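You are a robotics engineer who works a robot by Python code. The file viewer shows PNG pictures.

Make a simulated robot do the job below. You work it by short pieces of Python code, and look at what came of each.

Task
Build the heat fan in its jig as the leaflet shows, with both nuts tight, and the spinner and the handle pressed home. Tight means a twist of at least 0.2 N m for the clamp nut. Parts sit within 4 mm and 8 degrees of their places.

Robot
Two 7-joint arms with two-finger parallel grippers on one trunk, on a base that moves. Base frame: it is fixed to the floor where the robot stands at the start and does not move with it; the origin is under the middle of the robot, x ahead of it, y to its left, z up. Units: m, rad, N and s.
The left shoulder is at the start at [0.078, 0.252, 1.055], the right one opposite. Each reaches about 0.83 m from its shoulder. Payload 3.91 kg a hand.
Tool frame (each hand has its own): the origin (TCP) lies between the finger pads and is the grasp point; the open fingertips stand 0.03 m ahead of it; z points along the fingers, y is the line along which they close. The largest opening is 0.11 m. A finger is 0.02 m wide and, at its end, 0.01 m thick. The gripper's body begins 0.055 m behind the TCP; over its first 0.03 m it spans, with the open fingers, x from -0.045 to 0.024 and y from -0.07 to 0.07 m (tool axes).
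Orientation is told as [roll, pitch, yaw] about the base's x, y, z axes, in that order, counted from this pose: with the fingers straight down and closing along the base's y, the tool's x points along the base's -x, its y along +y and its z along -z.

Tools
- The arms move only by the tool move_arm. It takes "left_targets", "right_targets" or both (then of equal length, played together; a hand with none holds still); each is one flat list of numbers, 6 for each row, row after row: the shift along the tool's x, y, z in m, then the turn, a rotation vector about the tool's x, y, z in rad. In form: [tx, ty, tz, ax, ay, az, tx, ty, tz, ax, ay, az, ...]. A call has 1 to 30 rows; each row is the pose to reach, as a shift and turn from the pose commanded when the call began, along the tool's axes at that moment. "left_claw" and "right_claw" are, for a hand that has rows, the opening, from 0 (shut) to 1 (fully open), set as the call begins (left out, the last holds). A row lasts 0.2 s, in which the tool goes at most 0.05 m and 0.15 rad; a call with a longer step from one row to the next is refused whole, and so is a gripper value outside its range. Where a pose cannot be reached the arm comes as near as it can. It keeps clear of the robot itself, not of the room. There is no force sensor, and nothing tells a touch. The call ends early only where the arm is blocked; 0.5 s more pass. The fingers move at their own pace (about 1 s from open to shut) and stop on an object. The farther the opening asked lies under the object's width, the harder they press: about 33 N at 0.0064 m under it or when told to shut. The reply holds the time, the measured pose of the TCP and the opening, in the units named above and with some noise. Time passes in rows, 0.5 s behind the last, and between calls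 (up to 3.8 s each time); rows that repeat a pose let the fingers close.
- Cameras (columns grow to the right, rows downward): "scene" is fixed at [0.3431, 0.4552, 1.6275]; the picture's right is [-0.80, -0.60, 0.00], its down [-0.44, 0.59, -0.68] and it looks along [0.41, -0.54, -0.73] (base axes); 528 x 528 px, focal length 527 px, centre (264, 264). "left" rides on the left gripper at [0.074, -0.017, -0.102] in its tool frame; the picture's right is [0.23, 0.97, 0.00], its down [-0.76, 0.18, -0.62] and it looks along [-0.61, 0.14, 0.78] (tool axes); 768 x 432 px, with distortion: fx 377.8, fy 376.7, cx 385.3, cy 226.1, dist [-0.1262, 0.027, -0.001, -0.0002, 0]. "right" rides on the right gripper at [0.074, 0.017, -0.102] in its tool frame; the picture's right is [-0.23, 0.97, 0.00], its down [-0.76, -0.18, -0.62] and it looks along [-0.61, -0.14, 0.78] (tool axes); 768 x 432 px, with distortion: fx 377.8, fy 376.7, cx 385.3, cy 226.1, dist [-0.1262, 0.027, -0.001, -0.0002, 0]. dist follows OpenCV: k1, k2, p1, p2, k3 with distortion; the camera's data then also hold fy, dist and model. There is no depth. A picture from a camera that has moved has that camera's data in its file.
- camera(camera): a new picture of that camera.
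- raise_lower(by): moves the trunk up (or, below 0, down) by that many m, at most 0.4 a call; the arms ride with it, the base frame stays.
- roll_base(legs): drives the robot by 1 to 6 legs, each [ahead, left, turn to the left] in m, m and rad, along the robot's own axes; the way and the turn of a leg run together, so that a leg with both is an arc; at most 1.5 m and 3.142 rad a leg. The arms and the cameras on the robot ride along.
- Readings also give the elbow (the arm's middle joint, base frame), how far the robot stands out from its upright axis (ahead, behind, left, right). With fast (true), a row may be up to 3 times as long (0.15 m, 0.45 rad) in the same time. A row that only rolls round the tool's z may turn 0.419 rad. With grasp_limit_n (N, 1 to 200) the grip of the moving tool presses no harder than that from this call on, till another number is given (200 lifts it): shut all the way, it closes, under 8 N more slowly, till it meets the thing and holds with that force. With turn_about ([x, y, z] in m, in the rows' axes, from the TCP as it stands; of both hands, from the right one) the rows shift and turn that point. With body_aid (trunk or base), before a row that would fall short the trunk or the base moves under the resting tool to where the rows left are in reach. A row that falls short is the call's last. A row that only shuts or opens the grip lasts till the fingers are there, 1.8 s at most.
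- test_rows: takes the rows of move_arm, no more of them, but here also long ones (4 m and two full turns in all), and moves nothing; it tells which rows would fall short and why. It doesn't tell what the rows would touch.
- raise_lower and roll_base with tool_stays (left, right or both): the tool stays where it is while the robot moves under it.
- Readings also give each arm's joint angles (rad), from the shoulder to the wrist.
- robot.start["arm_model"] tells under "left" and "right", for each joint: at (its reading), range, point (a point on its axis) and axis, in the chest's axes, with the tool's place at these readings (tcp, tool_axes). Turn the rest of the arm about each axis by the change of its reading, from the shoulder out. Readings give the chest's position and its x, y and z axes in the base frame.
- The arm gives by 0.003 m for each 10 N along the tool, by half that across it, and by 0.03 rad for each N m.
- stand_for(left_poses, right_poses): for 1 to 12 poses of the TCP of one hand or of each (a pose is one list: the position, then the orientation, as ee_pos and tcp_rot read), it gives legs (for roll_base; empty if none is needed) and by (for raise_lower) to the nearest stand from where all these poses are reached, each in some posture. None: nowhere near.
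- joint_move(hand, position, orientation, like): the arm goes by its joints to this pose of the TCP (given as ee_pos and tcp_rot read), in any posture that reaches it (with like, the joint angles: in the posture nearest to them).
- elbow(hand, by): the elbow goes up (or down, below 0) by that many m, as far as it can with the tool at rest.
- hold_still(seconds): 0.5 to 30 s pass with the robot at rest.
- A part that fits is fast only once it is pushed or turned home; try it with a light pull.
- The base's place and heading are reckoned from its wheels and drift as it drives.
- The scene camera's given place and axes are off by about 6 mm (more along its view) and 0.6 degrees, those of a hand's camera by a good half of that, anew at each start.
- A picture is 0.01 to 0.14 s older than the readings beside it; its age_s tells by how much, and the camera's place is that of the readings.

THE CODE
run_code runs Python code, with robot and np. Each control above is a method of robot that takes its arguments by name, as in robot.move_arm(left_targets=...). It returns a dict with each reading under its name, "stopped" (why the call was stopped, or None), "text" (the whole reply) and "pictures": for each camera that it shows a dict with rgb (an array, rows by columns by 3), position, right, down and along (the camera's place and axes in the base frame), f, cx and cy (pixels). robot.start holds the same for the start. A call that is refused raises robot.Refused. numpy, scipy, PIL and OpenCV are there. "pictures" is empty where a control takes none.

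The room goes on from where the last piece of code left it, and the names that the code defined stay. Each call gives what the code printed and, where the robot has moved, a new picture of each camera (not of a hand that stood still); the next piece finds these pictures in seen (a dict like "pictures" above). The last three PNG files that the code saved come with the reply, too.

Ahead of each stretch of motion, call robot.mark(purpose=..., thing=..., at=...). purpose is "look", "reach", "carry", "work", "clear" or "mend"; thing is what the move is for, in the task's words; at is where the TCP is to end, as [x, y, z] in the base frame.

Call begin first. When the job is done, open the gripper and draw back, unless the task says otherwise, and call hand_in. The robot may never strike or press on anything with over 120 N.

Request:
begin()

```text
The code runs in /workdir/runs/start0.
time_s: 0.0
left_ee_pos: [0.3546, 0.0888, 1.1906]
left_tcp_rot: [-0.002, -0.001, 0.002]
left_opening: 0.1099
left_joint angles: [2.698, 0.41, -1.176, 1.749, -0.89, 2.011, -1.538]
left_elbow: [0.3413, 0.3586, 1.2302]
right_ee_pos: [0.3997, -0.1628, 1.1574]
right_tcp_rot: [0.001, 0.001, -0.001]
right_opening: 0.1101
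right_joint angles: [2.642, 0.623, -1.267, 1.805, -0.983, 2.011, -1.759]
right_elbow: [0.3284, -0.4232, 1.1998]
trunk travel left (down, up): [-0.317, 0.197]
robot x, y, heading: [-0.0046, -0.0, 0.005]
stands out: [0.446, 0.313, 0.43, 0.495]
chest position: [0.0611, 0.0009, 1.0661]
chest axes: [[0.8416, 0.0, -0.5401], [0.0, 1.0, 0.0], [0.5401, 0.0, 0.8416]]
at 0 s; pictures: scene, right, left
```

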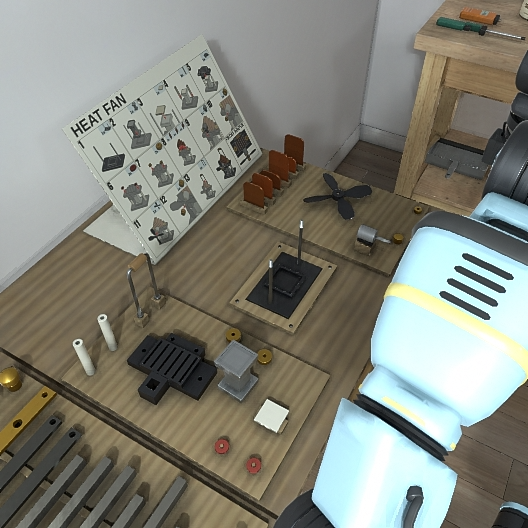

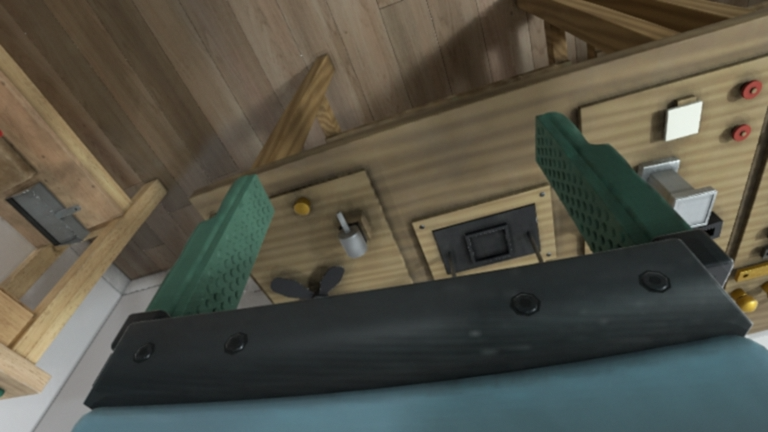

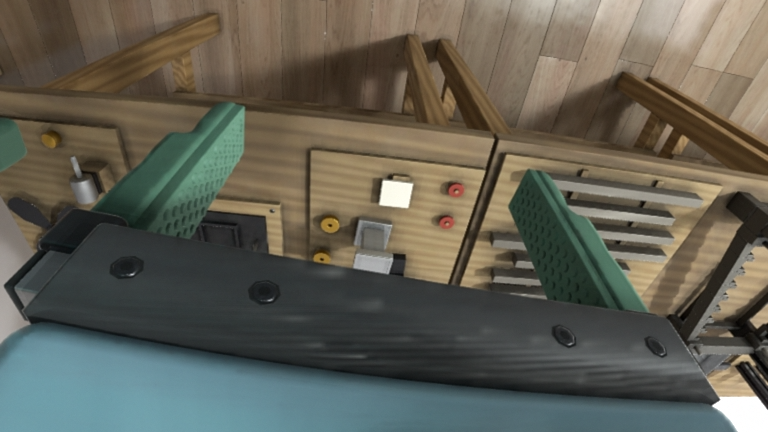

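```python
import numpy as np, cv2
from PIL import Image
print(robot.start.keys())
for k,v in robot.start.items():
    if k not in ('pictures',): print(k, v if k!='text' else '')
for k,p in robot.start['pictures'].items():
    print(k, {a:b for a,b in p.items() if a!='rgb'})
sc=robot.start['pictures']['scene']['rgb']
im=Image.fromarray(sc)
im.crop((55,25,275,270)).resize((1100,1225),Image.LANCZOS).save('leaf.png')
im.resize((1584,1584),Image.LANCZOS).save('scene3.png')
```

```text
dict_keys(['stopped', 'text', 'time_s', 'left_ee_pos', 'left_tcp_rot', 'left_opening', 'left_joint angles', 'left_elbow', 'right_ee_pos', 'right_tcp_rot', 'right_opening', 'right_joint angles', 'right_elbow', 'trunk travel left (down, up)', 'robot x, y, heading', 'stands out', 'chest position', 'chest axes', 'pictures', 'arm_model'])
stopped None
text 
time_s 0.0
left_ee_pos [0.3546, 0.0888, 1.1906]
left_tcp_rot [-0.002, -0.001, 0.002]
left_opening 0.1099
left_joint angles [2.698, 0.41, -1.176, 1.749, -0.89, 2.011, -1.538]
left_elbow [0.3413, 0.3586, 1.2302]
right_ee_pos [0.3997, -0.1628, 1.1574]
right_tcp_rot [0.001, 0.001, -0.001]
right_opening 0.1101
right_joint angles [2.642, 0.623, -1.267, 1.805, -0.983, 2.011, -1.759]
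right_elbow [0.3284, -0.4232, 1.1998]
trunk travel left (down, up) [-0.317, 0.197]
robot x, y, heading [-0.0046, -0.0, 0.005]
stands out [0.446, 0.313, 0.43, 0.495]
chest position [0.0611, 0.0009, 1.0661]
chest axes [[0.8416, 0.0, -0.5401], [0.0, 1.0, 0.0], [0.5401, 0.0, 0.8416]]
arm_model {'left': {'at': [2.69845, 0.40963, -1.17722, 1.74795, -0.89029, 2.00992, -1.53676], 'range': [[-1.15192, 2.96706], [-0.40143, 2.56563], [-2.56563, 2.56563], [0.03491, 2.51327], [-2.86234, 2.86234], [-2.00713, 2.00713], [-3.00197, 3.00197]], 'point': [[0.02, 0.182, 0.0], [0.02, 0.252, 0.0], [0.0593, 0.2918, 0.0827], [0.1452, 0.3591, 0.2907], [0.1308, 0.2775, 0.3515], [0.0775, 0.0887, 0.4231], [0.1072, 0.0886, 0.3768]], 'axis': [[0.0, -1.0, 0.0], [-0.9034, 0.0, 0.4288], [-0.3934, -0.3982, -0.8287], [0.8998, -0.3518, -0.2581], [0.2551, 0.9041, -0.3429], [0.8412, -0.0327, 0.5397], [-0.54, 0.0014, 0.8417]], 'slides': [False, False, False, False, False, False, False], 'tcp': [0.1801, 0.0884, 0.2632], 'tool_axes': [[-0.8417, -0.0014, -0.54], [-0.0004, 1.0, -0.0019], [0.54, -0.0014, -0.8417]]}, 'right': {'at': [2.64225, 0.62221, -1.26641, 1.80432, -0.98227, 2.00992, -1.75877], 'range': [[-1.15192, 2.96706], [-0.40143, 2.56563], [-2.56563, 2.56563], [0.03491, 2.51327], [-2.86234, 2.86234], [-2.00713, 2.00713], [-3.00197, 3.00197]], 'point': [[0.02, -0.182, 0.0], [0.02, -0.252, 0.0], [0.0588, -0.3102, 0.0712], [0.1496, -0.4227, 0.2564], [0.1524, -0.3469, 0.3257], [0.1342, -0.1612, 0.4196], [0.1639, -0.1612, 0.3733]], 'axis': [[0.0, -1.0, 0.0], [0.8779, 0.0, -0.4788], [0.3891, -0.5829, 0.7134], [-0.9212, -0.2435, 0.3035], [-0.087, 0.8891, 0.4494], [-0.8268, 0.1872, -0.5304], [0.5399, 0.0, -0.8417]], 'slides': [False, False, False, False, False, False, False], 'tcp': [0.2368, -0.1612, 0.2597], 'tool_axes':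 [[-0.8417, 0.0003, -0.5399], [0.0002, 1.0, 0.0002], [0.5399, 0.0, -0.8417]]}}
scene {'position': array([0.3431, 0.4552, 1.6275]), 'right': array([-0.7962, -0.605 ,  0.    ]), 'down': array([-0.4447,  0.5853, -0.678 ]), 'along': array([ 0.4102, -0.5399, -0.735 ]), 'f': 527.2, 'cx': 264.0, 'cy': 264.0, 'age_s': 0.119}
right {'position': array([ 0.3266, -0.1434,  1.258 ]), 'right': array([ 2.286e-01,  9.735e-01, -1.000e-04]), 'down': array([ 0.761 , -0.1786,  0.6238]), 'along': array([ 0.6072, -0.1427, -0.7817]), 'f': 377.8, 'cx': 385.3, 'cy': 226.1, 'fy': 376.7, 'dist': array([-0.1262,  0.027 , -0.001 , -0.0002,  0.    ]), 'model': 'radial', 'age_s': 0.026}
left {'position': array([0.282 , 0.0713, 1.293 ]), 'right': array([-0.2288,  0.9734, -0.0014]), 'down': array([0.7616, 0.1799, 0.6226]), 'along': array([ 0.6063,  0.1414, -0.7825]), 'f': 377.8, 'cx': 385.3, 'cy': 226.1, 'fy': 376.7, 'dist': array([-0.1262,  0.027 , -0.001 , -0.0002,  0.    ]), 'model': 'radial', 'age_s': 0.039}
at 0 s; pictures: leaf.png, scene3.png
```

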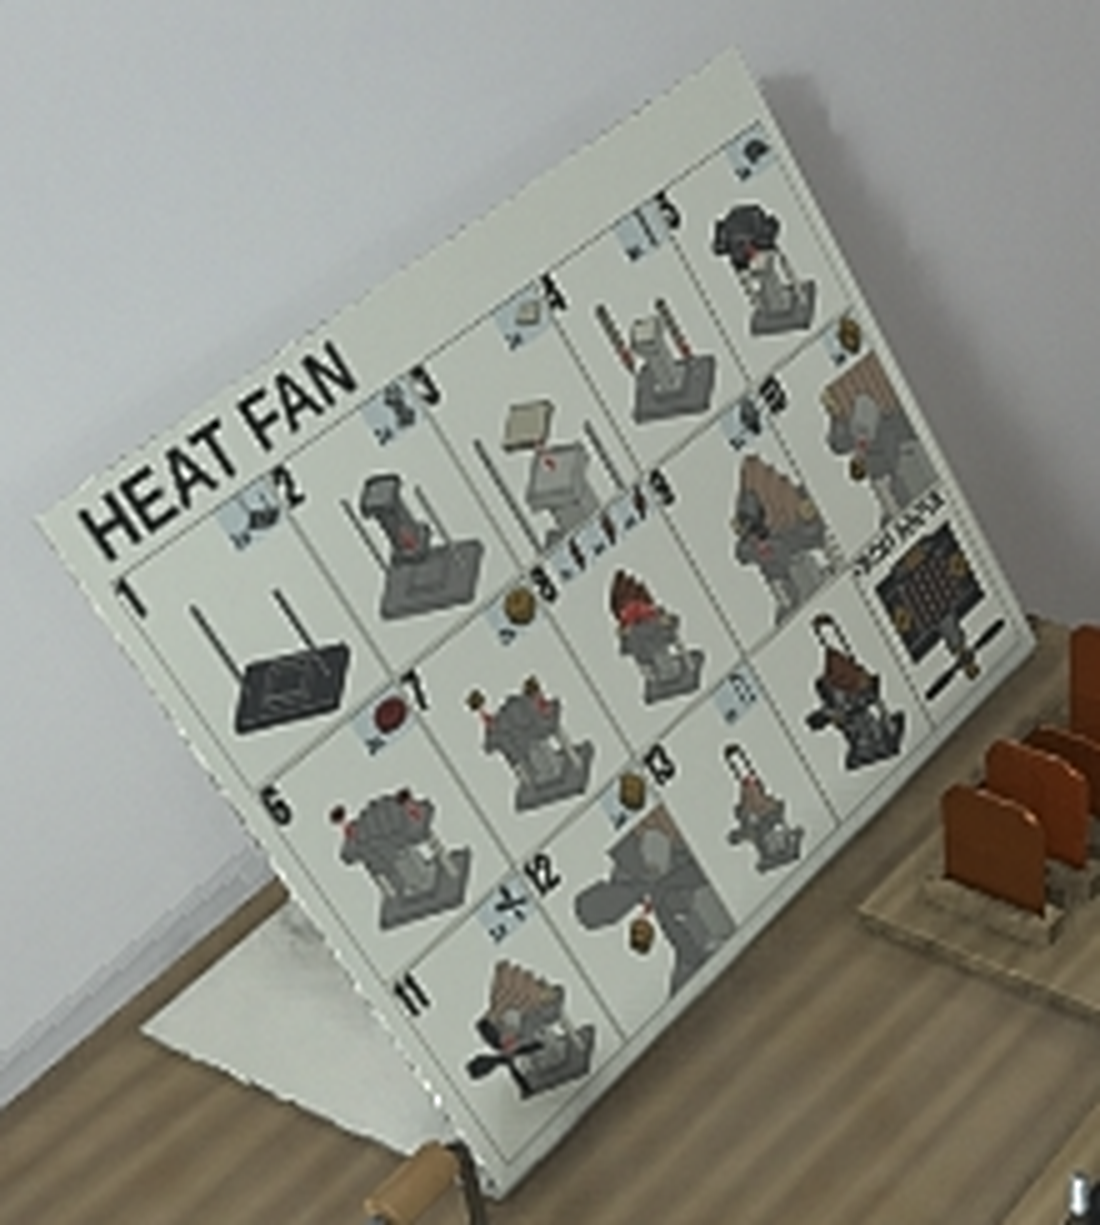

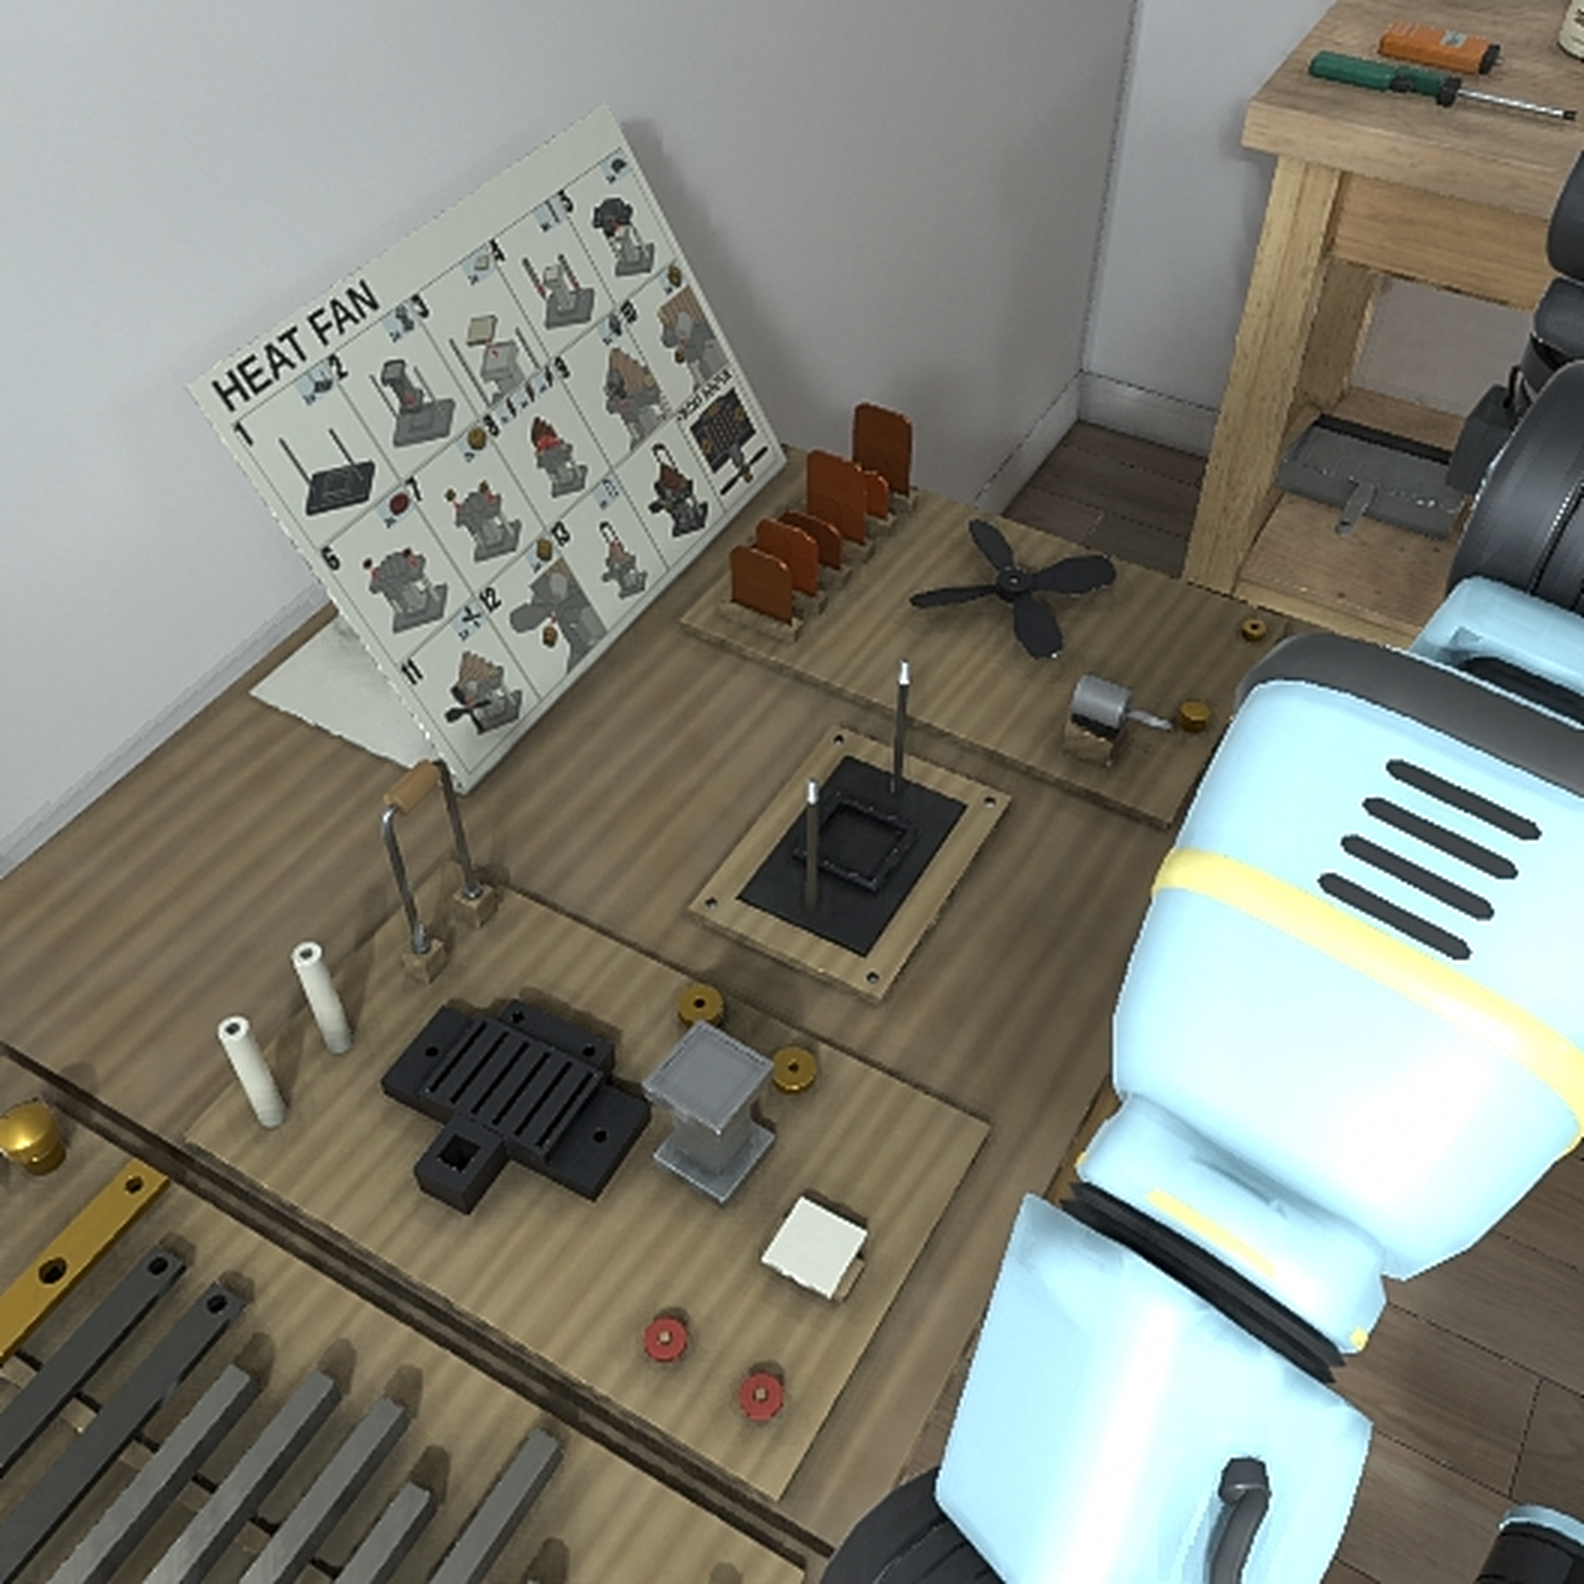

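```python
import numpy as np, cv2
from PIL import Image, ImageDraw
from scipy.spatial.transform import Rotation as Rot
np.set_printoptions(precision=4, suppress=True, linewidth=160)
def K_of(p):
    return np.array([[p['f'],0,p['cx']],[0,p.get('fy',p['f']),p['cy']],[0,0,1.]])
def D_of(p): return np.array(p.get('dist',np.zeros(5)),float)
def Rc(p): return np.stack([p['right'],p['down'],p['along']],1)
def ray(p,uv):
    x=cv2.undistortPointsIter(np.array([[uv]],float),K_of(p),D_of(p),None,None,(cv2.TERM_CRITERIA_COUNT|cv2.TERM_CRITERIA_EPS,50,1e-9))[0,0]
    d=Rc(p)@np.array([x[0],x[1],1.]); return np.array(p['position']),d/np.linalg.norm(d)
def proj(p,P):
    P=np.atleast_2d(np.array(P,float))
    Q=(P-p['position'])@Rc(p)
    uv,_=cv2.projectPoints(Q.reshape(-1,1,3),np.zeros(3),np.zeros(3),K_of(p),D_of(p))
    return uv.reshape(-1,2)
def onz(p,uv,z):
    o,d=ray(p,uv); return o+d*(z-o[2])/d[2]
def tri(*obs):
    A=np.zeros((3,3));b=np.zeros(3);rs=[]
    for p,uv in obs:
        o,d=ray(p,uv);M=np.eye(3)-np.outer(d,d);A+=M;b+=M@o;rs.append((o,M))
    X=np.linalg.solve(A,b)
    return X,[round(float(np.linalg.norm(M@(X-o))),4) for o,M in rs]
def zoom(p,box,s=4,name='z.png',grid=None,gain=1.0,gamma=1.0):
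    rgb=p['rgb'] if isinstance(p,dict) else p
    x0,y0,x1,y1=box
    a=np.clip(255*(rgb.astype(float)*gain/255)**gamma,0,255).astype(np.uint8)
    im=Image.fromarray(a).crop(box).resize(((x1-x0)*s,(y1-y0)*s),Image.BICUBIC)
    if grid:
        d=ImageDraw.Draw(im)
        for x in range((x0//grid+1)*grid,x1,grid):
            X=(x-x0+0.5)*s; d.line([(X,0),(X,8)],fill=(255,255,0)); d.text((X+2,8),str(x),fill=(255,255,0))
        for y in range((y0//grid+1)*grid,y1,grid):
            Y=(y-y0+0.5)*s; d.line([(0,Y),(8,Y)],fill=(255,255,0)); d.text((10,Y-5),str(y),fill=(255,255,0))
        for x in range((x0//grid+1)*grid,x1,grid):
            for y in range((y0//grid+1)*grid,y1,grid):
                X=(x-x0+0.5)*s;Y=(y-y0+0.5)*s; d.point([(X,Y),(X+1,Y),(X-1,Y),(X,Y+1),(X,Y-1)],fill=(0,255,255))
    if name: im.save(name)
    return im
S0=robot.start['pictures']['scene'];L0=robot.start['pictures']['left'];R0=robot.start['pictures']['right']
print('washer1',tri((S0,(221.2,445.7)),(L0,(446,222)),(R0,(741,132))))
print('washer2',tri((S0,(253.2,464.5)),(L0,(456,189)),(R0,(751,90))))
print('module',tri((S0,(271,415)),(L0,(396,193)),(R0,(683,120))))
print('nut',tri((S0,(264,356)),(L0,(330,225))))
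print('spinner',tri((S0,(397.5,237.5)),(L0,(50,139)),(R0,(302,206))))
zoom(L0,(0,100,768,330),2,'l0.png');zoom(R0,(180,60,768,330),3,'r0.png')
```

```text
washer1 (array([0.5859, 0.2319, 0.873 ]), [0.0073, 0.0048, 0.0045])
washer2 (array([0.5309, 0.2256, 0.8738]), [0.0075, 0.0059, 0.0032])
module (array([0.5547, 0.1498, 0.8746]), [0.0087, 0.0057, 0.0046])
nut (array([0.6365, 0.0675, 0.8638]), [0.005, 0.005])
spinner (array([ 0.581 , -0.3204,  0.8653]), [0.0132, 0.009, 0.0088])
at 0 s; pictures: l0.png, r0.png
```

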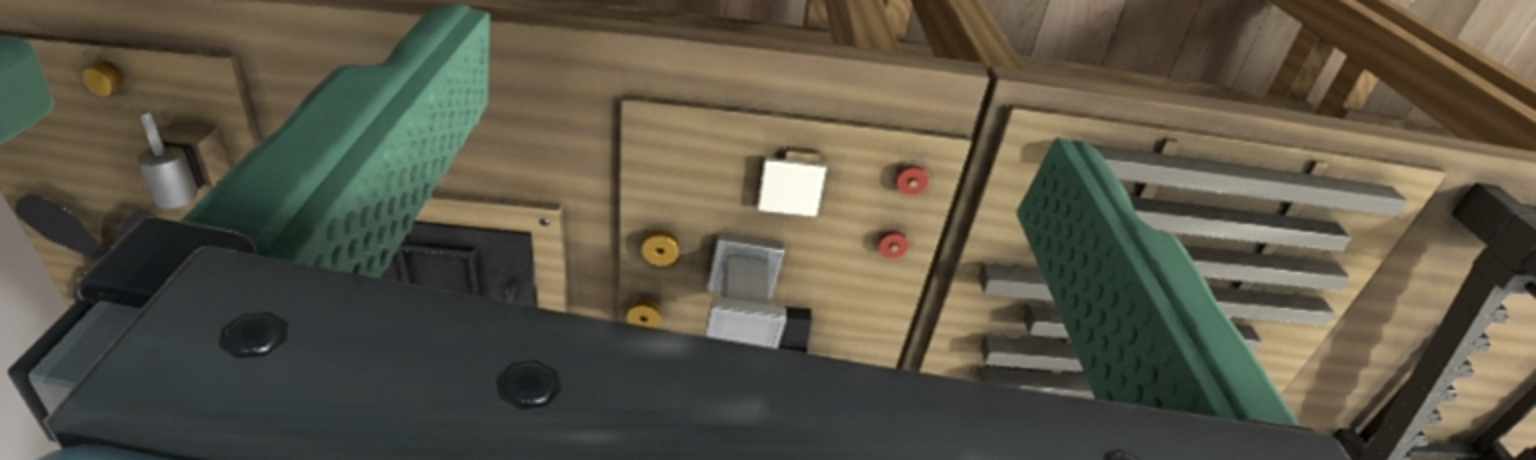

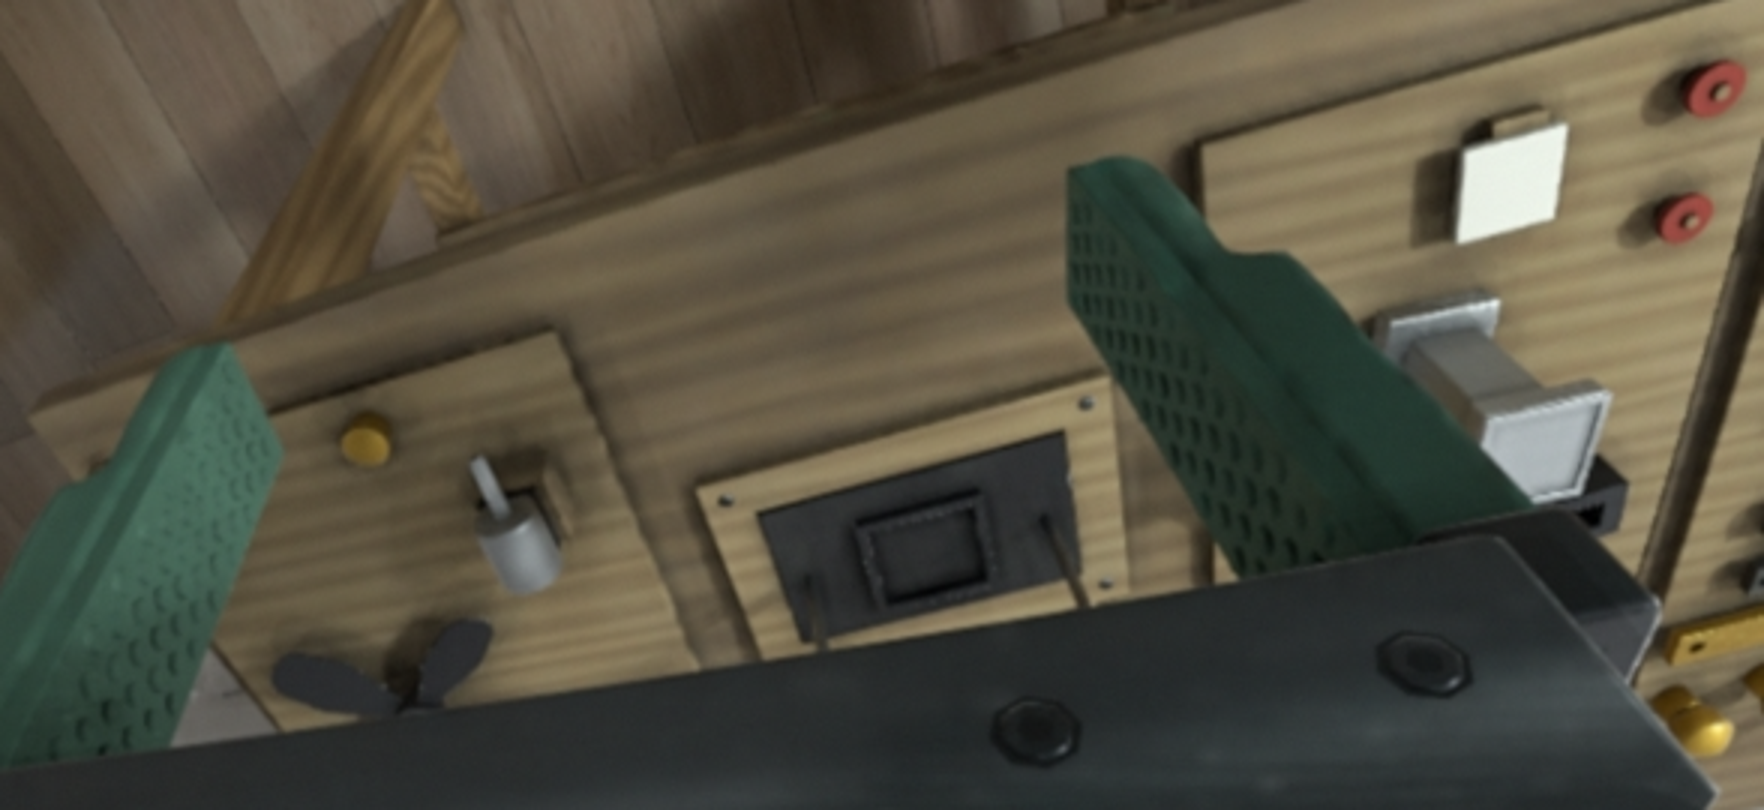

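```python
def s3(x,y): return (x/3-0.33,y/3-0.33)
zt=0.855
for n,uv,z in [('leafBL',(465,792),.845),('leafBR',(788,460),.845),('jig',(853,845),.86),('rodL',(812,908),.86),('rodR',(897,790),.86),
 ('sp1',(272,1115),zt),('sp2',(340,1042),zt),('h1',(425,965),zt),('h2',(476,908),zt),('head',(515,1090),.875),('col',(715,1160),zt),('nut1',(700,1003),.865),('nut2',(794,1068),.865),
 ('fin1',(762,618),zt),('fin6',(885,500),zt),('fan',(1015,580),.875),('motor',(1095,745),zt),('collar',(1254,628),.865),('spinner',(1194,714),.87)]:
    print(n,onz(S0,s3(*uv),z))
for n,p,uv,z in [('edgeL',L0,(497,134),.845),('edgeL2',L0,(250,108),.845),('edgeR',R0,(191,197),.845),('foot',R0,(327,57),0),('footL',L0,(412,36),0),('footL2',L0,(440,40),0),('footL3',L0,(216,15),0),('footL4',L0,(622,74),0)]:
    print(n,onz(p,uv,z))
# leaflet corners: try tilt
BL=onz(S0,s3(465,792),.845);BR=onz(S0,s3(788,460),.845)
u=(BR-BL)/np.linalg.norm(BR-BL)
for B,uv in [(BL,(187,387)),(BR,(608,104))]:
    o,d=ray(S0,s3(*uv)); t=((B-o)@u)/(d@u); print(o+t*d)
import inspect
print([m for m in dir(robot) if not m.startswith('_')])
```

```text
leafBL [0.9562 0.0133 0.845 ]
leafBR [ 1.0121 -0.4184  0.845 ]
jig [ 0.7134 -0.0957  0.86  ]
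rodL [ 0.7035 -0.0386  0.86  ]
rodR [ 0.7183 -0.1523  0.86  ]
sp1 [0.858  0.2593 0.855 ]
sp2 [0.8646 0.2033 0.855 ]
h1 [0.8657 0.1348 0.855 ]
h2 [0.8725 0.0848 0.855 ]
head [0.7503 0.1728 0.875 ]
col [0.6429 0.1312 0.855 ]
nut1 [0.7109 0.0609 0.865 ]
nut2 [0.6402 0.0632 0.865 ]
fin1 [ 0.8991 -0.2387  0.855 ]
fin6 [ 0.9088 -0.4113  0.855 ]
fan [ 0.762  -0.3674  0.875 ]
motor [ 0.6368 -0.2727  0.855 ]
collar [ 0.6008 -0.437   0.865 ]
spinner [ 0.5922 -0.3254  0.87  ]
edgeL [0.4482 0.2575 0.845 ]
edgeL2 [ 0.485  -0.0541  0.845 ]
edgeR [ 0.5377 -0.4647  0.845 ]
foot [ 0.5852 -0.396  -0.    ]
footL [0.5072 0.2101 0.    ]
footL2 [0.4974 0.3008 0.    ]
footL3 [ 0.574  -0.4124  0.    ]
footL4 [0.4323 0.9539 0.    ]
[1.1073 0.0329 1.1106]
[ 1.165  -0.3986  1.1091]
['Refused', 'start']
at 0 s; pictures: none, as the robot has not moved
```

```python
Lp=[[0.64,0.13,0.93,0,0,0],[0.86,0.26,0.93,0,0,0],[0.86,0.11,0.97,0,0,0],[0.53,0.23,0.89,0,0,0],[0.71,-0.15,1.08,0,0,0],[0.70,-0.04,1.08,0,0,0],[0.75,0.17,0.89,0,0,0],[0.71,-0.095,1.15,0,0,0]]
Rp=[[0.90,-0.24,0.92,0,0,0],[0.91,-0.41,0.92,0,0,0],[0.76,-0.37,0.89,0,0,0],[0.6,-0.43,0.89,0,0,0],[0.71,-0.095,1.1,0,0,0]]
r=robot.stand_for(left_poses=Lp,right_poses=Rp); print(r['text'])
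r=robot.stand_for(left_poses=Lp); print(r['text'])
r=robot.stand_for(right_poses=Rp); print(r['text'])
print(robot.start['text'])
```

```text
legs: [[0.3, -0.225, 0.0]]
by: 0.1
legs: [[0.3, -0.225, 0.0], [0.0, 0.0, -0.262]]
by: -0.1
legs: [[0.225, -0.075, 0.0], [0.0, 0.0, 0.524]]
by: -0.1
time_s: 0.0
left_ee_pos: [0.3546, 0.0888, 1.1906]
left_tcp_rot: [-0.002, -0.001, 0.002]
left_opening: 0.1099
left_joint angles: [2.698, 0.41, -1.176, 1.749, -0.89, 2.011, -1.538]
left_elbow: [0.3413, 0.3586, 1.2302]
right_ee_pos: [0.3997, -0.1628, 1.1574]
right_tcp_rot: [0.001, 0.001, -0.001]
right_opening: 0.1101
right_joint angles: [2.642, 0.623, -1.267, 1.805, -0.983, 2.011, -1.759]
right_elbow: [0.3284, -0.4232, 1.1998]
trunk travel left (down, up): [-0.317, 0.197]
robot x, y, heading: [-0.0046, -0.0, 0.005]
stands out: [0.446, 0.313, 0.43, 0.495]
chest position: [0.0611, 0.0009, 1.0661]
chest axes: [[0.8416, 0.0, -0.5401], [0.0, 1.0, 0.0], [0.5401, 0.0, 0.8416]]
at 0 s; pictures: scene
```

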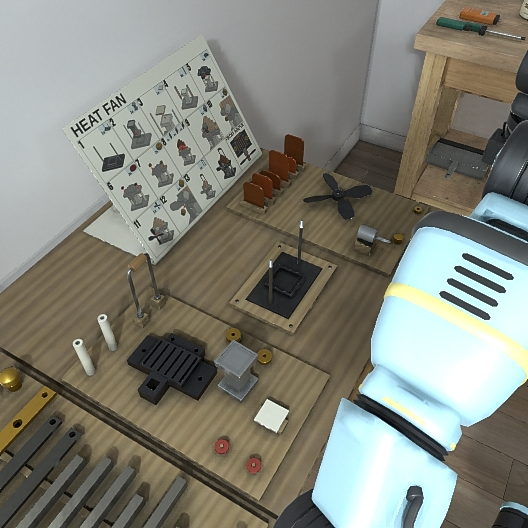

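```python
def avgcam(name,n=6):
    ps=[robot.camera(camera=name)['pictures'][name] for _ in range(n)]
    q=dict(ps[-1]); q['rgb']=np.mean([p['rgb'].astype(float) for p in ps],0).round().astype(np.uint8)
    return q
r=robot.camera(camera='scene'); print(r['text'])
S0a=avgcam('scene',8)
zoom(S0a,(408,408,528,528),8,'z.png',grid=20,gamma=0.7)
AM=robot.start['arm_model']
def fk(hand,q,chest):
    m=AM[hand]; T=np.eye(4); pts=[];axs=[]
    for i in range(7):
        a=np.array(m['axis'][i]);a/=np.linalg.norm(a);p=np.array(m['point'][i])
        pts.append(T[:3,:3]@p+T[:3,3]);axs.append(T[:3,:3]@a)
        R=Rot.from_rotvec(a*(q[i]-m['at'][i])).as_matrix();E=np.eye(4);E[:3,:3]=R;E[:3,3]=p-R@p;T=T@E
    Rt=np.array(m['tool_axes']).T; U,_,Vt=np.linalg.svd(Rt);Rt=U@Vt
    cp,cR=chest
    P=cp+cR@(T[:3,:3]@np.array(m['tcp'])+T[:3,3]);R=cR@T[:3,:3]@Rt
    return P,R,cp+np.array(pts)@cR.T,np.array(axs)@cR.T
def chest_of(r):
    R=np.array(r['chest axes']).T;U,_,Vt=np.linalg.svd(R)
    return np.array(r['chest position']),U@Vt
RD=np.diag([-1.,1,-1])
def R_of(rpy): return Rot.from_euler('xyz',rpy).as_matrix()@RD
def rpy_of(R): return Rot.from_matrix(R@RD).as_euler('xyz')
ch=chest_of(robot.start)
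for h in ('left','right'):
    P,R,pts,axs=fk(h,robot.start[h+'_joint angles'],ch);print(P,rpy_of(R));print(pts)
for uv in [(270.5,261.5),(301.3,220.5)]:
    o,d=ray(S0,uv)
    for z in (0.96,0.98,1.0): print(z,onz(S0,uv,z))
```

```text
taken
[0.3545 0.0896 1.1904] [-0.0008 -0.     -0.001 ]
[[0.0779 0.1829 1.0553]
 [0.0779 0.2529 1.0553]
 [0.1557 0.2927 1.1036]
 [0.3403 0.3601 1.2322]
 [0.3609 0.2785 1.2912]
 [0.3545 0.0898 1.3804]
 [0.3545 0.0897 1.3253]]
[ 0.4008 -0.1608  1.1565] [-0.0016  0.0002 -0.0008]
[[ 0.0779 -0.1811  1.0553]
 [ 0.0779 -0.2511  1.0553]
 [ 0.149  -0.3094  1.0942]
 [ 0.3254 -0.422   1.2009]
 [ 0.3653 -0.3462  1.2577]
 [ 0.4008 -0.1605  1.3465]
 [ 0.4008 -0.1606  1.2915]]
0.96 [ 0.7102 -0.0466  0.96  ]
0.98 [ 0.6992 -0.0316  0.98  ]
1.0 [ 0.6882 -0.0165  1.    ]
0.96 [ 0.727  -0.1651  0.96  ]
0.98 [ 0.7155 -0.1465  0.98  ]
1.0 [ 0.704  -0.1279  1.    ]
at 0 s; pictures: z.png
```

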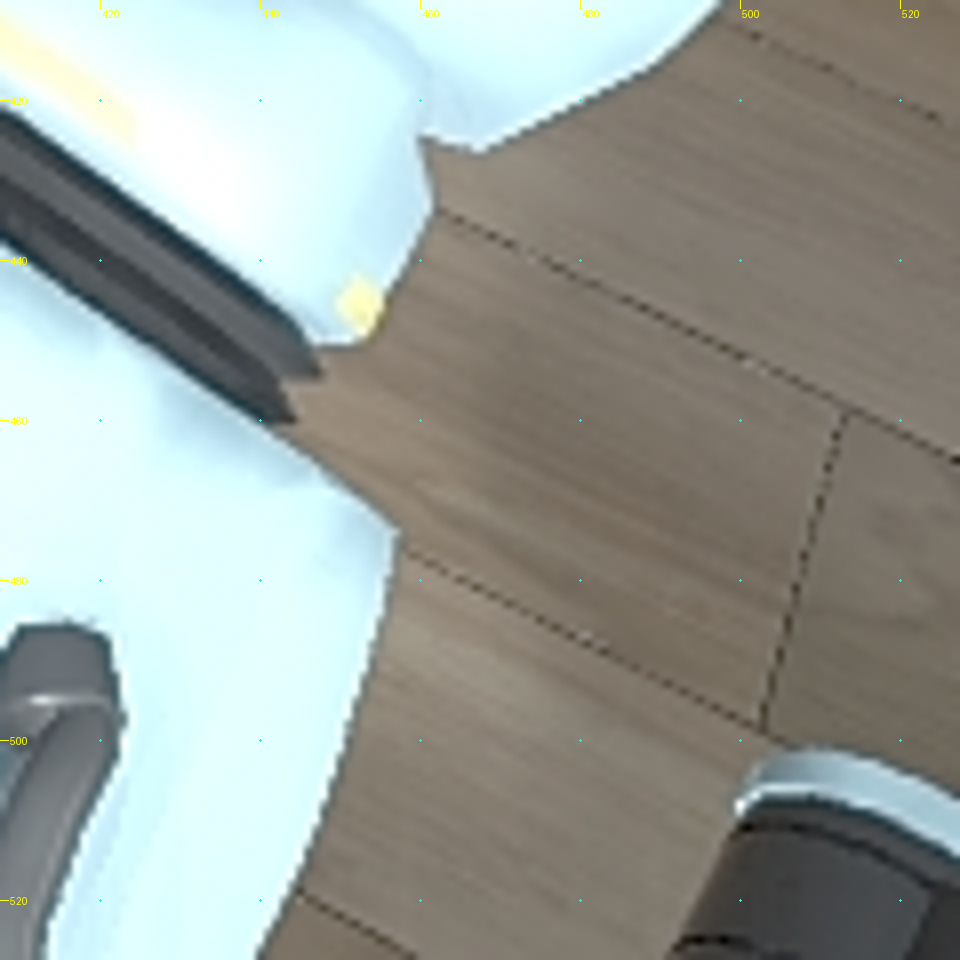

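```python
for h in ('left','right'):
    for i in range(5):
        r=robot.camera(camera=h); p=r['pictures'][h]; print(h,p['position'],p['along'],p['right'],p['age_s'])
print(r.keys())
from scipy.optimize import least_squares
def ik(hand,P,R,chest,q0=None,w=0.02):
    m=AM[hand];lo,hi=np.array(m['range']).T
    q0=np.clip(np.array(m['at'] if q0 is None else q0),lo+1e-3,hi-1e-3)
    mid=(lo+hi)/2;half=(hi-lo)/2
    def f(q):
        p,r,_,_=fk(hand,q,chest)
        return np.r_[(p-P)*100,Rot.from_matrix(r@R.T).as_rotvec()*30,w*(q-q0),0.1*((q-mid)/half)**8]
    s=least_squares(f,q0,bounds=(lo,hi))
    p,r,pts,_=fk(hand,s.x,chest)
    return s.x,np.linalg.norm(p-P),np.linalg.norm(Rot.from_matrix(r@R.T).as_rotvec()),np.min(np.minimum(s.x-lo,hi-s.x)),pts[3]
def chest_at(bx,by,th):
    Rz=Rot.from_euler('z',th).as_matrix(); return (Rz@ch[0]+[bx,by,0],Rz@ch[1])
c=chest_at(0.24,-0.15,0.124)
for h,Ps in (('left',Lp+[[0.86,0.11,0.99,0,0,-1.57],[0.86,0.11,0.99,0,0,1.57],[0.75,0.17,0.89,0,0,1.57],[0.75,0.17,0.89,0,0,-1.57]]),('right',Rp+[[0.91,-0.2,1.085,0,-0.6,0]])):
    for p in Ps:
        q,e,er,mg,el=ik(h,np.array(p[:3]),R_of(np.array(p[3:])+[0,0,0.124]),c)
        print(h,p,q.round(2),round(e,4),round(er,3),round(mg,2),el.round(2))
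```

```text
left [0.282  0.0713 1.293 ] [ 0.6063  0.1414 -0.7825] [-0.2288  0.9734 -0.0014] 0.039
left [0.282  0.0713 1.293 ] [ 0.6063  0.1414 -0.7825] [-0.2288  0.9734 -0.0014] 0.039
left [0.282  0.0713 1.293 ] [ 0.6063  0.1414 -0.7825] [-0.2288  0.9734 -0.0014] 0.039
left [0.282  0.0713 1.293 ] [ 0.6063  0.1414 -0.7825] [-0.2288  0.9734 -0.0014] 0.039
left [0.282  0.0713 1.293 ] [ 0.6063  0.1414 -0.7825] [-0.2288  0.9734 -0.0014] 0.039
right [ 0.3266 -0.1434  1.258 ] [ 0.6072 -0.1427 -0.7817] [ 0.2286  0.9735 -0.0001] 0.026
right [ 0.3266 -0.1434  1.258 ] [ 0.6072 -0.1427 -0.7817] [ 0.2286  0.9735 -0.0001] 0.026
right [ 0.3266 -0.1434  1.258 ] [ 0.6072 -0.1427 -0.7817] [ 0.2286  0.9735 -0.0001] 0.026
right [ 0.3266 -0.1434  1.258 ] [ 0.6072 -0.1427 -0.7817] [ 0.2286  0.9735 -0.0001] 0.026
right [ 0.3266 -0.1434  1.258 ] [ 0.6072 -0.1427 -0.7817] [ 0.2286  0.9735 -0.0001] 0.026
dict_keys(['stopped', 'text', 'taken', 'pictures'])
left [0.64, 0.13, 0.93, 0, 0, 0] [ 2.42  0.94 -1.69  2.14 -1.37  1.57 -1.95] 0.0 0.0 0.37 [0.47 0.39 1.11]
left [0.86, 0.26, 0.93, 0, 0, 0] [ 2.31  0.58 -1.7   0.95 -1.43  1.62 -2.78] 0.0 0.0 0.22 [0.56 0.3  1.1 ]
left [0.86, 0.11, 0.97, 0, 0, 0] [ 2.42  0.37 -1.78  1.05 -1.29  1.61 -2.48] 0.0 0.0 0.39 [0.58 0.24 1.14]
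left [0.53, 0.23, 0.89, 0, 0, 0] [ 2.29  1.47 -1.62  2.46 -1.49  1.62 -2.15] 0.0 0.0 0.06 [0.31 0.44 1.06]
left [0.71, -0.15, 1.08, 0, 0, 0] [ 2.64  0.02 -1.56  1.32 -1.09  1.7  -1.81] 0.0 0.0 0.3 [0.58 0.12 1.22]
left [0.7, -0.04, 1.08, 0, 0, 0] [ 2.65  0.34 -1.58  1.6  -1.09  1.72 -1.85] 0.0 0.0 0.29 [0.56 0.23 1.21]
left [0.75, 0.17, 0.89, 0, 0, 0] [ 2.31  0.8  -1.73  1.7  -1.46  1.52 -2.26] 0.0 0.0 0.49 [0.51 0.36 1.09]
left [0.71, -0.095, 1.15, 0, 0, 0] [ 2.76  0.12 -1.56  1.27 -1.    1.82 -1.92] 0.0 0.0 0.19 [0.55 0.16 1.25]
left [0.86, 0.11, 0.99, 0, 0, -1.57] [ 2.68  0.49 -2.06  1.87 -1.57  1.2  -3.  ] 0.117 0.539 0.0 [0.54 0.28 1.2 ]
left [0.86, 0.11, 0.99, 0, 0, 1.57] [ 2.48  0.35 -1.84  1.02 -1.22  1.61 -0.94] 0.0 0.0 0.39 [0.58 0.24 1.16]
left [0.75, 0.17, 0.89, 0, 0, 1.57] [ 2.32  0.8  -1.75  1.7  -1.45  1.51 -0.69] 0.0 0.0 0.5 [0.51 0.36 1.1 ]
left [0.75, 0.17, 0.89, 0, 0, -1.57] [ 2.86  0.51 -2.57  2.16 -1.71  0.8  -3.  ] 0.0824 0.381 0.0 [0.51 0.29 1.23]
right [0.9, -0.24, 0.92, 0, 0, 0] [ 2.33  0.39 -1.75  1.12 -1.37  1.55 -2.43] 0.0 0.0 0.46 [ 0.67 -0.45  1.11]
right [0.91, -0.41, 0.92, 0, 0, 0] [ 2.32  0.72 -1.72  1.18 -1.43  1.59 -2.69] 0.0 0.0 0.31 [ 0.64 -0.55  1.1 ]
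right [0.76, -0.37, 0.89, 0, 0, 0] [ 2.33  0.99 -1.73  1.94 -1.48  1.53 -2.2 ] 0.0 0.0 0.48 [ 0.58 -0.62  1.09]
right [0.6, -0.43, 0.89, 0, 0, 0] [ 2.31  1.44 -1.64  2.51 -1.48  1.61 -2.07] 0.0 0.0 0.0 [ 0.46 -0.7   1.07]
right [0.71, -0.095, 1.1, 0, 0, 0] [ 2.68  0.19 -1.57  1.43 -1.06  1.74 -1.85] 0.0 0.0 0.27 [ 0.64 -0.39  1.22]
right [0.91, -0.2, 1.085, 0, -0.6, 0] [ 2.47  0.45 -1.5   1.43 -1.81  1.49 -2.16] 0.0 0.0 0.5 [ 0.66 -0.47  1.16]
at 0 s; pictures: none, as the robot has not moved
```

```python
LOG=[]   # (tag, reply)
def keep(tag,r):
    LOG.append((tag,r)); return r
keep('start',robot.start)
robot.mark(purpose='reach',thing='column (drive up to the table)',at=[0.57,-0.01,1.19])
r=keep('drive',robot.roll_base(legs=[[0.225,-0.158,0.118]]))
print(r['text']); print(r['pictures'].keys())
```

```text
time_s: 2.4
left_ee_pos: [0.5721, -0.0099, 1.189]
left_tcp_rot: [-0.003, 0.001, 0.122]
left_opening: 0.1099
left_joint angles: [2.698, 0.41, -1.176, 1.749, -0.89, 2.011, -1.536]
left_elbow: [0.5256, 0.2588, 1.2318]
right_ee_pos: [0.6468, -0.2517, 1.1558]
right_tcp_rot: [0.0, 0.001, 0.12]
right_opening: 0.1101
right_joint angles: [2.642, 0.621, -1.267, 1.805, -0.983, 2.011, -1.759]
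right_elbow: [0.6034, -0.5222, 1.1997]
trunk travel left (down, up): [-0.317, 0.197]
robot x, y, heading: [0.2312, -0.1389, 0.12]
stands out: [0.447, 0.313, 0.43, 0.495]
chest position: [0.2918, -0.1323, 1.066]
chest axes: [[0.8353, 0.1009, -0.5405], [-0.1198, 0.9928, 0.0002], [0.5366, 0.0646, 0.8414]]
dict_keys([])
at 2 s; pictures: scene, right, left
```

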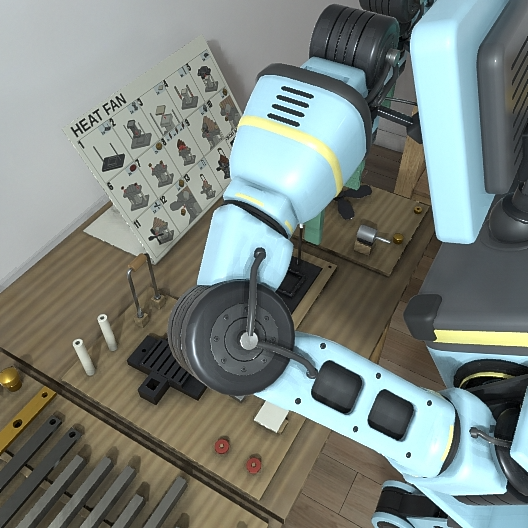

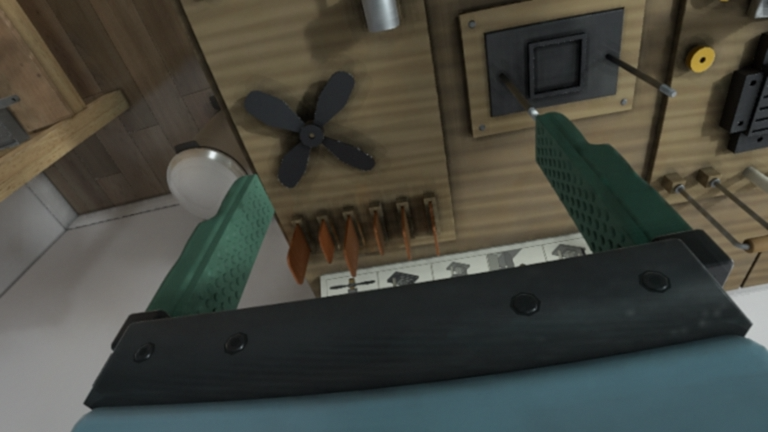

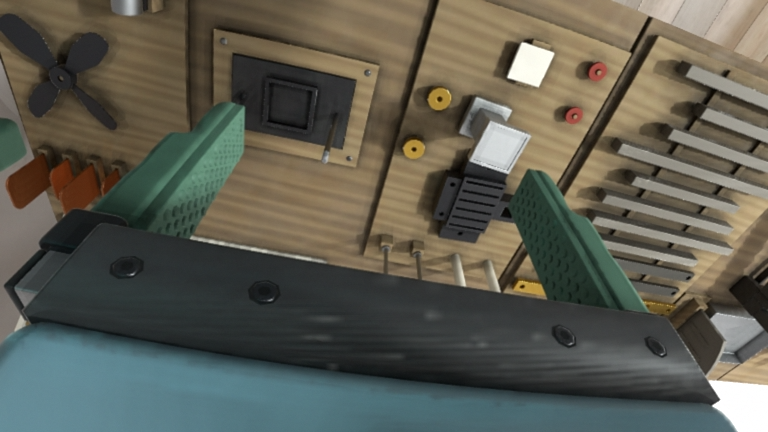

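```python
from scipy.spatial.transform import Slerp
import copy
PICS={}
CMD={}
def meas(r,h): return np.array(r[h+'_ee_pos']),R_of(r[h+'_tcp_rot'])
r=LOG[-1][1]; CH=chest_of(r); LAST=r
for h in ('left','right'):
    P,R=meas(r,h); Pf,Rf,_,_=fk(h,r[h+'_joint angles'],CH); print(h,P,Pf,rpy_of(R),rpy_of(Rf),seen[h]['position']-R@np.array([0.074,-0.017 if h=='left' else 0.017,-0.102]))
    CMD[h]=((P+Pf)/2,R_of([0,0,0.121]))
PICS['s0']=S0;PICS['l0']=L0;PICS['r0']=R0;PICS['l1']=seen['left'];PICS['r1']=seen['right'];PICS['s1']=seen['scene']
# nominal mounts
MNT={}
for h,k in (('left',L0),('right',R0)):
    Pf,Rf,_,_=fk(h,robot.start[h+'_joint angles'],ch)
    print(h,Rf.T@(k['position']-Pf)); print((Rf.T@Rc(k)).T)
    U,_,Vt=np.linalg.svd(Rf.T@Rc(k))
    MNT[h]=(np.array([0.074,-0.017 if h=='left' else 0.017,-0.102]),U@Vt)
def vcam(h,P,R):
    t,M=MNT[h];C=R@M
    d={k:v for k,v in (L0 if h=='left' else R0).items()}
    d.update(position=P+R@t,right=C[:,0],down=C[:,1],along=C[:,2]);return d
def path(P0,R0_,wps,step=0.04,wstep=0.13,blend=0.03):
    # wps: list of (P,R[,step[,blend]]) -> dense poses with cumulative cost (in rows)
    pts=[(P0,R0_,None,0)]+[(np.array(w[0],float),w[1],w[2] if len(w)>2 and w[2] else step,w[3] if len(w)>3 else blend) for w in wps]
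    def lerp(a,b,t):
        rv=Rot.from_matrix(a[1].T@b[1]).as_rotvec()
        return (a[0]+(b[0]-a[0])*t,a[1]@Rot.from_rotvec(rv*t).as_matrix())
    dense=[(P0,R0_)];st=[]
    n=len(pts);cur=pts[0]
    for i in range(1,n):
        a,b=pts[i-1],pts[i]
        if i<n-1 and b[3]>0:
            c=pts[i+1];la=np.linalg.norm(b[0]-a[0]);lb=np.linalg.norm(c[0]-b[0])
            ta=min(0.5,b[3]/max(la,1e-6));tb=min(0.5,b[3]/max(lb,1e-6))
            A=lerp(b,a,ta);B=lerp(b,c,tb)
            for t in np.linspace(0,1,31)[1:]: dense.append(lerp(cur,A,t));st.append(b[2])
            for t in np.linspace(0,1,21)[1:]: dense.append(lerp(lerp(A,b,t),lerp(b,B,t),t));st.append(b[2]*(1-t)+c[2]*t)
            cur=B
        else:
            for t in np.linspace(0,1,31)[1:]: dense.append(lerp(cur,b,t));st.append(b[2])
            cur=b
    cost=[0]
    for (p,r),(p2,r2),s in zip(dense[:-1],dense[1:],st):
        cost.append(cost[-1]+max(np.linalg.norm(p2-p)/s,np.linalg.norm(Rot.from_matrix(r.T@r2).as_rotvec())/wstep,1e-9))
    return dense,np.array(cost)
def sample(dense,cost,n):
    out=[]
    Ps=np.array([d[0] for d in dense]);sl=Slerp(cost,Rot.from_matrix(np.array([d[1] for d in dense])))
    T=cost[-1]
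    if n>=4: w=np.ones(n);w[0]=0.6;w[-1]=0.5
    else: w=np.ones(n)
    for c in np.minimum(np.cumsum(w)/w.sum()*T,T):
        out.append((np.array([np.interp(c,cost,Ps[:,k]) for k in range(3)]),sl(c).as_matrix()))
    return out
def nrows(cost):
    T=cost[-1]; n=max(1,int(np.ceil(T-1e-6)))
    return int(np.ceil(T+0.9)) if n>=4 else n
def torows(P0,R0_,poses):
    return [float(round(x,6)) for p,r in poses for x in np.r_[R0_.T@(p-P0),Rot.from_matrix(R0_.T@r).as_rotvec()]]
def plan(left=None,right=None,step=0.04,wstep=0.13,blend=0.03):
    pl={h:path(*CMD[h],w,step,wstep,blend) for h,w in (('left',left),('right',right)) if w}
    n=max(nrows(c) for d,c in pl.values())
    return {h:sample(d,c,n) for h,(d,c) in pl.items()}
def test(left=None,right=None,**k):
    ps=plan(left,right,**k)
    n=len(next(iter(ps.values())))
    idx=np.unique(np.linspace(0,n-1,min(n,30)).round().astype(int))
    r=robot.test_rows(**{h+'_targets':torows(*CMD[h],[p[i] for i in idx]) for h,p in ps.items()})
    print(n,'rows:',r['text']);return r
def report(r,hs):
    for h in hs:
        P,R=meas(r,h);Pf,Rf,_,_=fk(h,r[h+'_joint angles'],chest_of(r));Pc,Rc_=CMD[h]
        print(h,'cmd',Pc,rpy_of(Rc_).round(3),'| meas-cmd mm',((P-Pc)*1e3).round(1),'fk-cmd',((Pf-Pc)*1e3).round(1),'rot',(Rot.from_matrix(R@Rc_.T).as_rotvec()).round(3),'open',r[h+'_opening'],'q',np.round(r[h+'_joint angles'],2))
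    print('t',r['time_s'],'stopped',r['stopped'],'chest',r['chest position'])
def play(ps,lc=None,rc=None,tag='',**kw):
    global LAST
    n=len(next(iter(ps.values())))
    for i0 in range(0,n,30):
        a={h+'_targets':torows(*CMD[h],p[i0:i0+30]) for h,p in ps.items()}
        if i0==0:
            if lc is not None:a['left_claw']=float(lc)
            if rc is not None:a['right_claw']=float(rc)
        r=robot.move_arm(**a,**kw)
        for h,p in ps.items(): CMD[h]=p[min(i0+30,n)-1]
        LAST=r;r['cmd']=copy.deepcopy(CMD);keep(tag,r)
        if r['stopped']: print('STOPPED',r['text']);break
    report(r,ps.keys());return r
def go(left=None,right=None,lc=None,rc=None,tag='',step=0.04,wstep=0.13,blend=0.03,**kw):
    return play(plan(left,right,step,wstep,blend),lc,rc,tag,**kw)
TH=0.122
def RY(yaw=0,tilt=0,roll=0):
    # yaw about z (from the table's heading), tilt>0: fingers point ahead, roll: about fingers
    return Rot.from_euler('z',TH+yaw).as_matrix()@Rot.from_euler('y',-tilt).as_matrix()@RD@Rot.from_euler('z',roll).as_matrix()
# leaflet look
TL=np.array([1.1073,0.0329,1.1106]);ex=(BR-BL);ey=(TL-BL);nrm=np.cross(ex,ey);nrm/=np.linalg.norm(nrm);print(nrm)
def lookpose(h,target,d,direction,rightdir,px=(400,130)):
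    x=cv2.undistortPoints(np.array([[px]],float),K_of(L0),D_of(L0))[0,0];v=np.array([x[0],x[1],1]);v/=np.linalg.norm(v)
    direction=np.array(direction,float);direction/=np.linalg.norm(direction)
    C=Rot.align_vectors([direction,rightdir],[v,[1,0,0]],weights=[1e4,1])[0].as_matrix()
    t,M=MNT[h];R=C@M.T;return np.array(target)-d*direction-R@t,R
def overlay(h,P,R,name):
    c=vcam(h,P,R);im=Image.fromarray(c['rgb']);d=ImageDraw.Draw(im)
    for a in np.linspace(0.02,0.98,6): d.line([tuple(x) for x in proj(c,[BL+ex*a+ey*b for b in np.linspace(0.02,0.88,9)])],fill=(255,0,0))
    for b in np.linspace(0.02,0.88,4): d.line([tuple(x) for x in proj(c,[BL+ex*a+ey*b for a in np.linspace(0.02,0.98,9)])],fill=(255,0,0))
    im.save(name)
P,R=lookpose('right',BL+ex*0.69+ey*0.45,0.30,-nrm,-ex/np.linalg.norm(ex),(400,135));print(P,rpy_of(R));overlay('right',P,R,'o.png')
test(right=[(P,R)])
```

```text
left [ 0.5721 -0.0099  1.189 ] [ 0.5726 -0.0091  1.1902] [-0.003  0.001  0.122] [-0.0006  0.0004  0.1211] [ 0.5718 -0.0094  1.1892]
right [ 0.6468 -0.2517  1.1558] [ 0.6482 -0.2515  1.1561] [-0.     0.001  0.12 ] [-0.0024  0.0006  0.1211] [ 0.6484 -0.2517  1.156 ]
left [ 0.0725 -0.0185 -0.1026]
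[[ 0.2298  0.9732  0.0006]
 [-0.7614  0.1802 -0.6227]
 [-0.6061  0.1426  0.7824]]
right [ 0.0742  0.0172 -0.1015]
[[-0.2278  0.9737 -0.0015]
 [-0.761  -0.179  -0.6237]
 [-0.6075 -0.141   0.7818]]
[-0.8603 -0.1113  0.4975]
[ 0.9251 -0.2982  1.0744] [-0.1832 -0.5918  0.387 ]
9 rows: every row is in reach
at 2 s; pictures: scene, o.png
```

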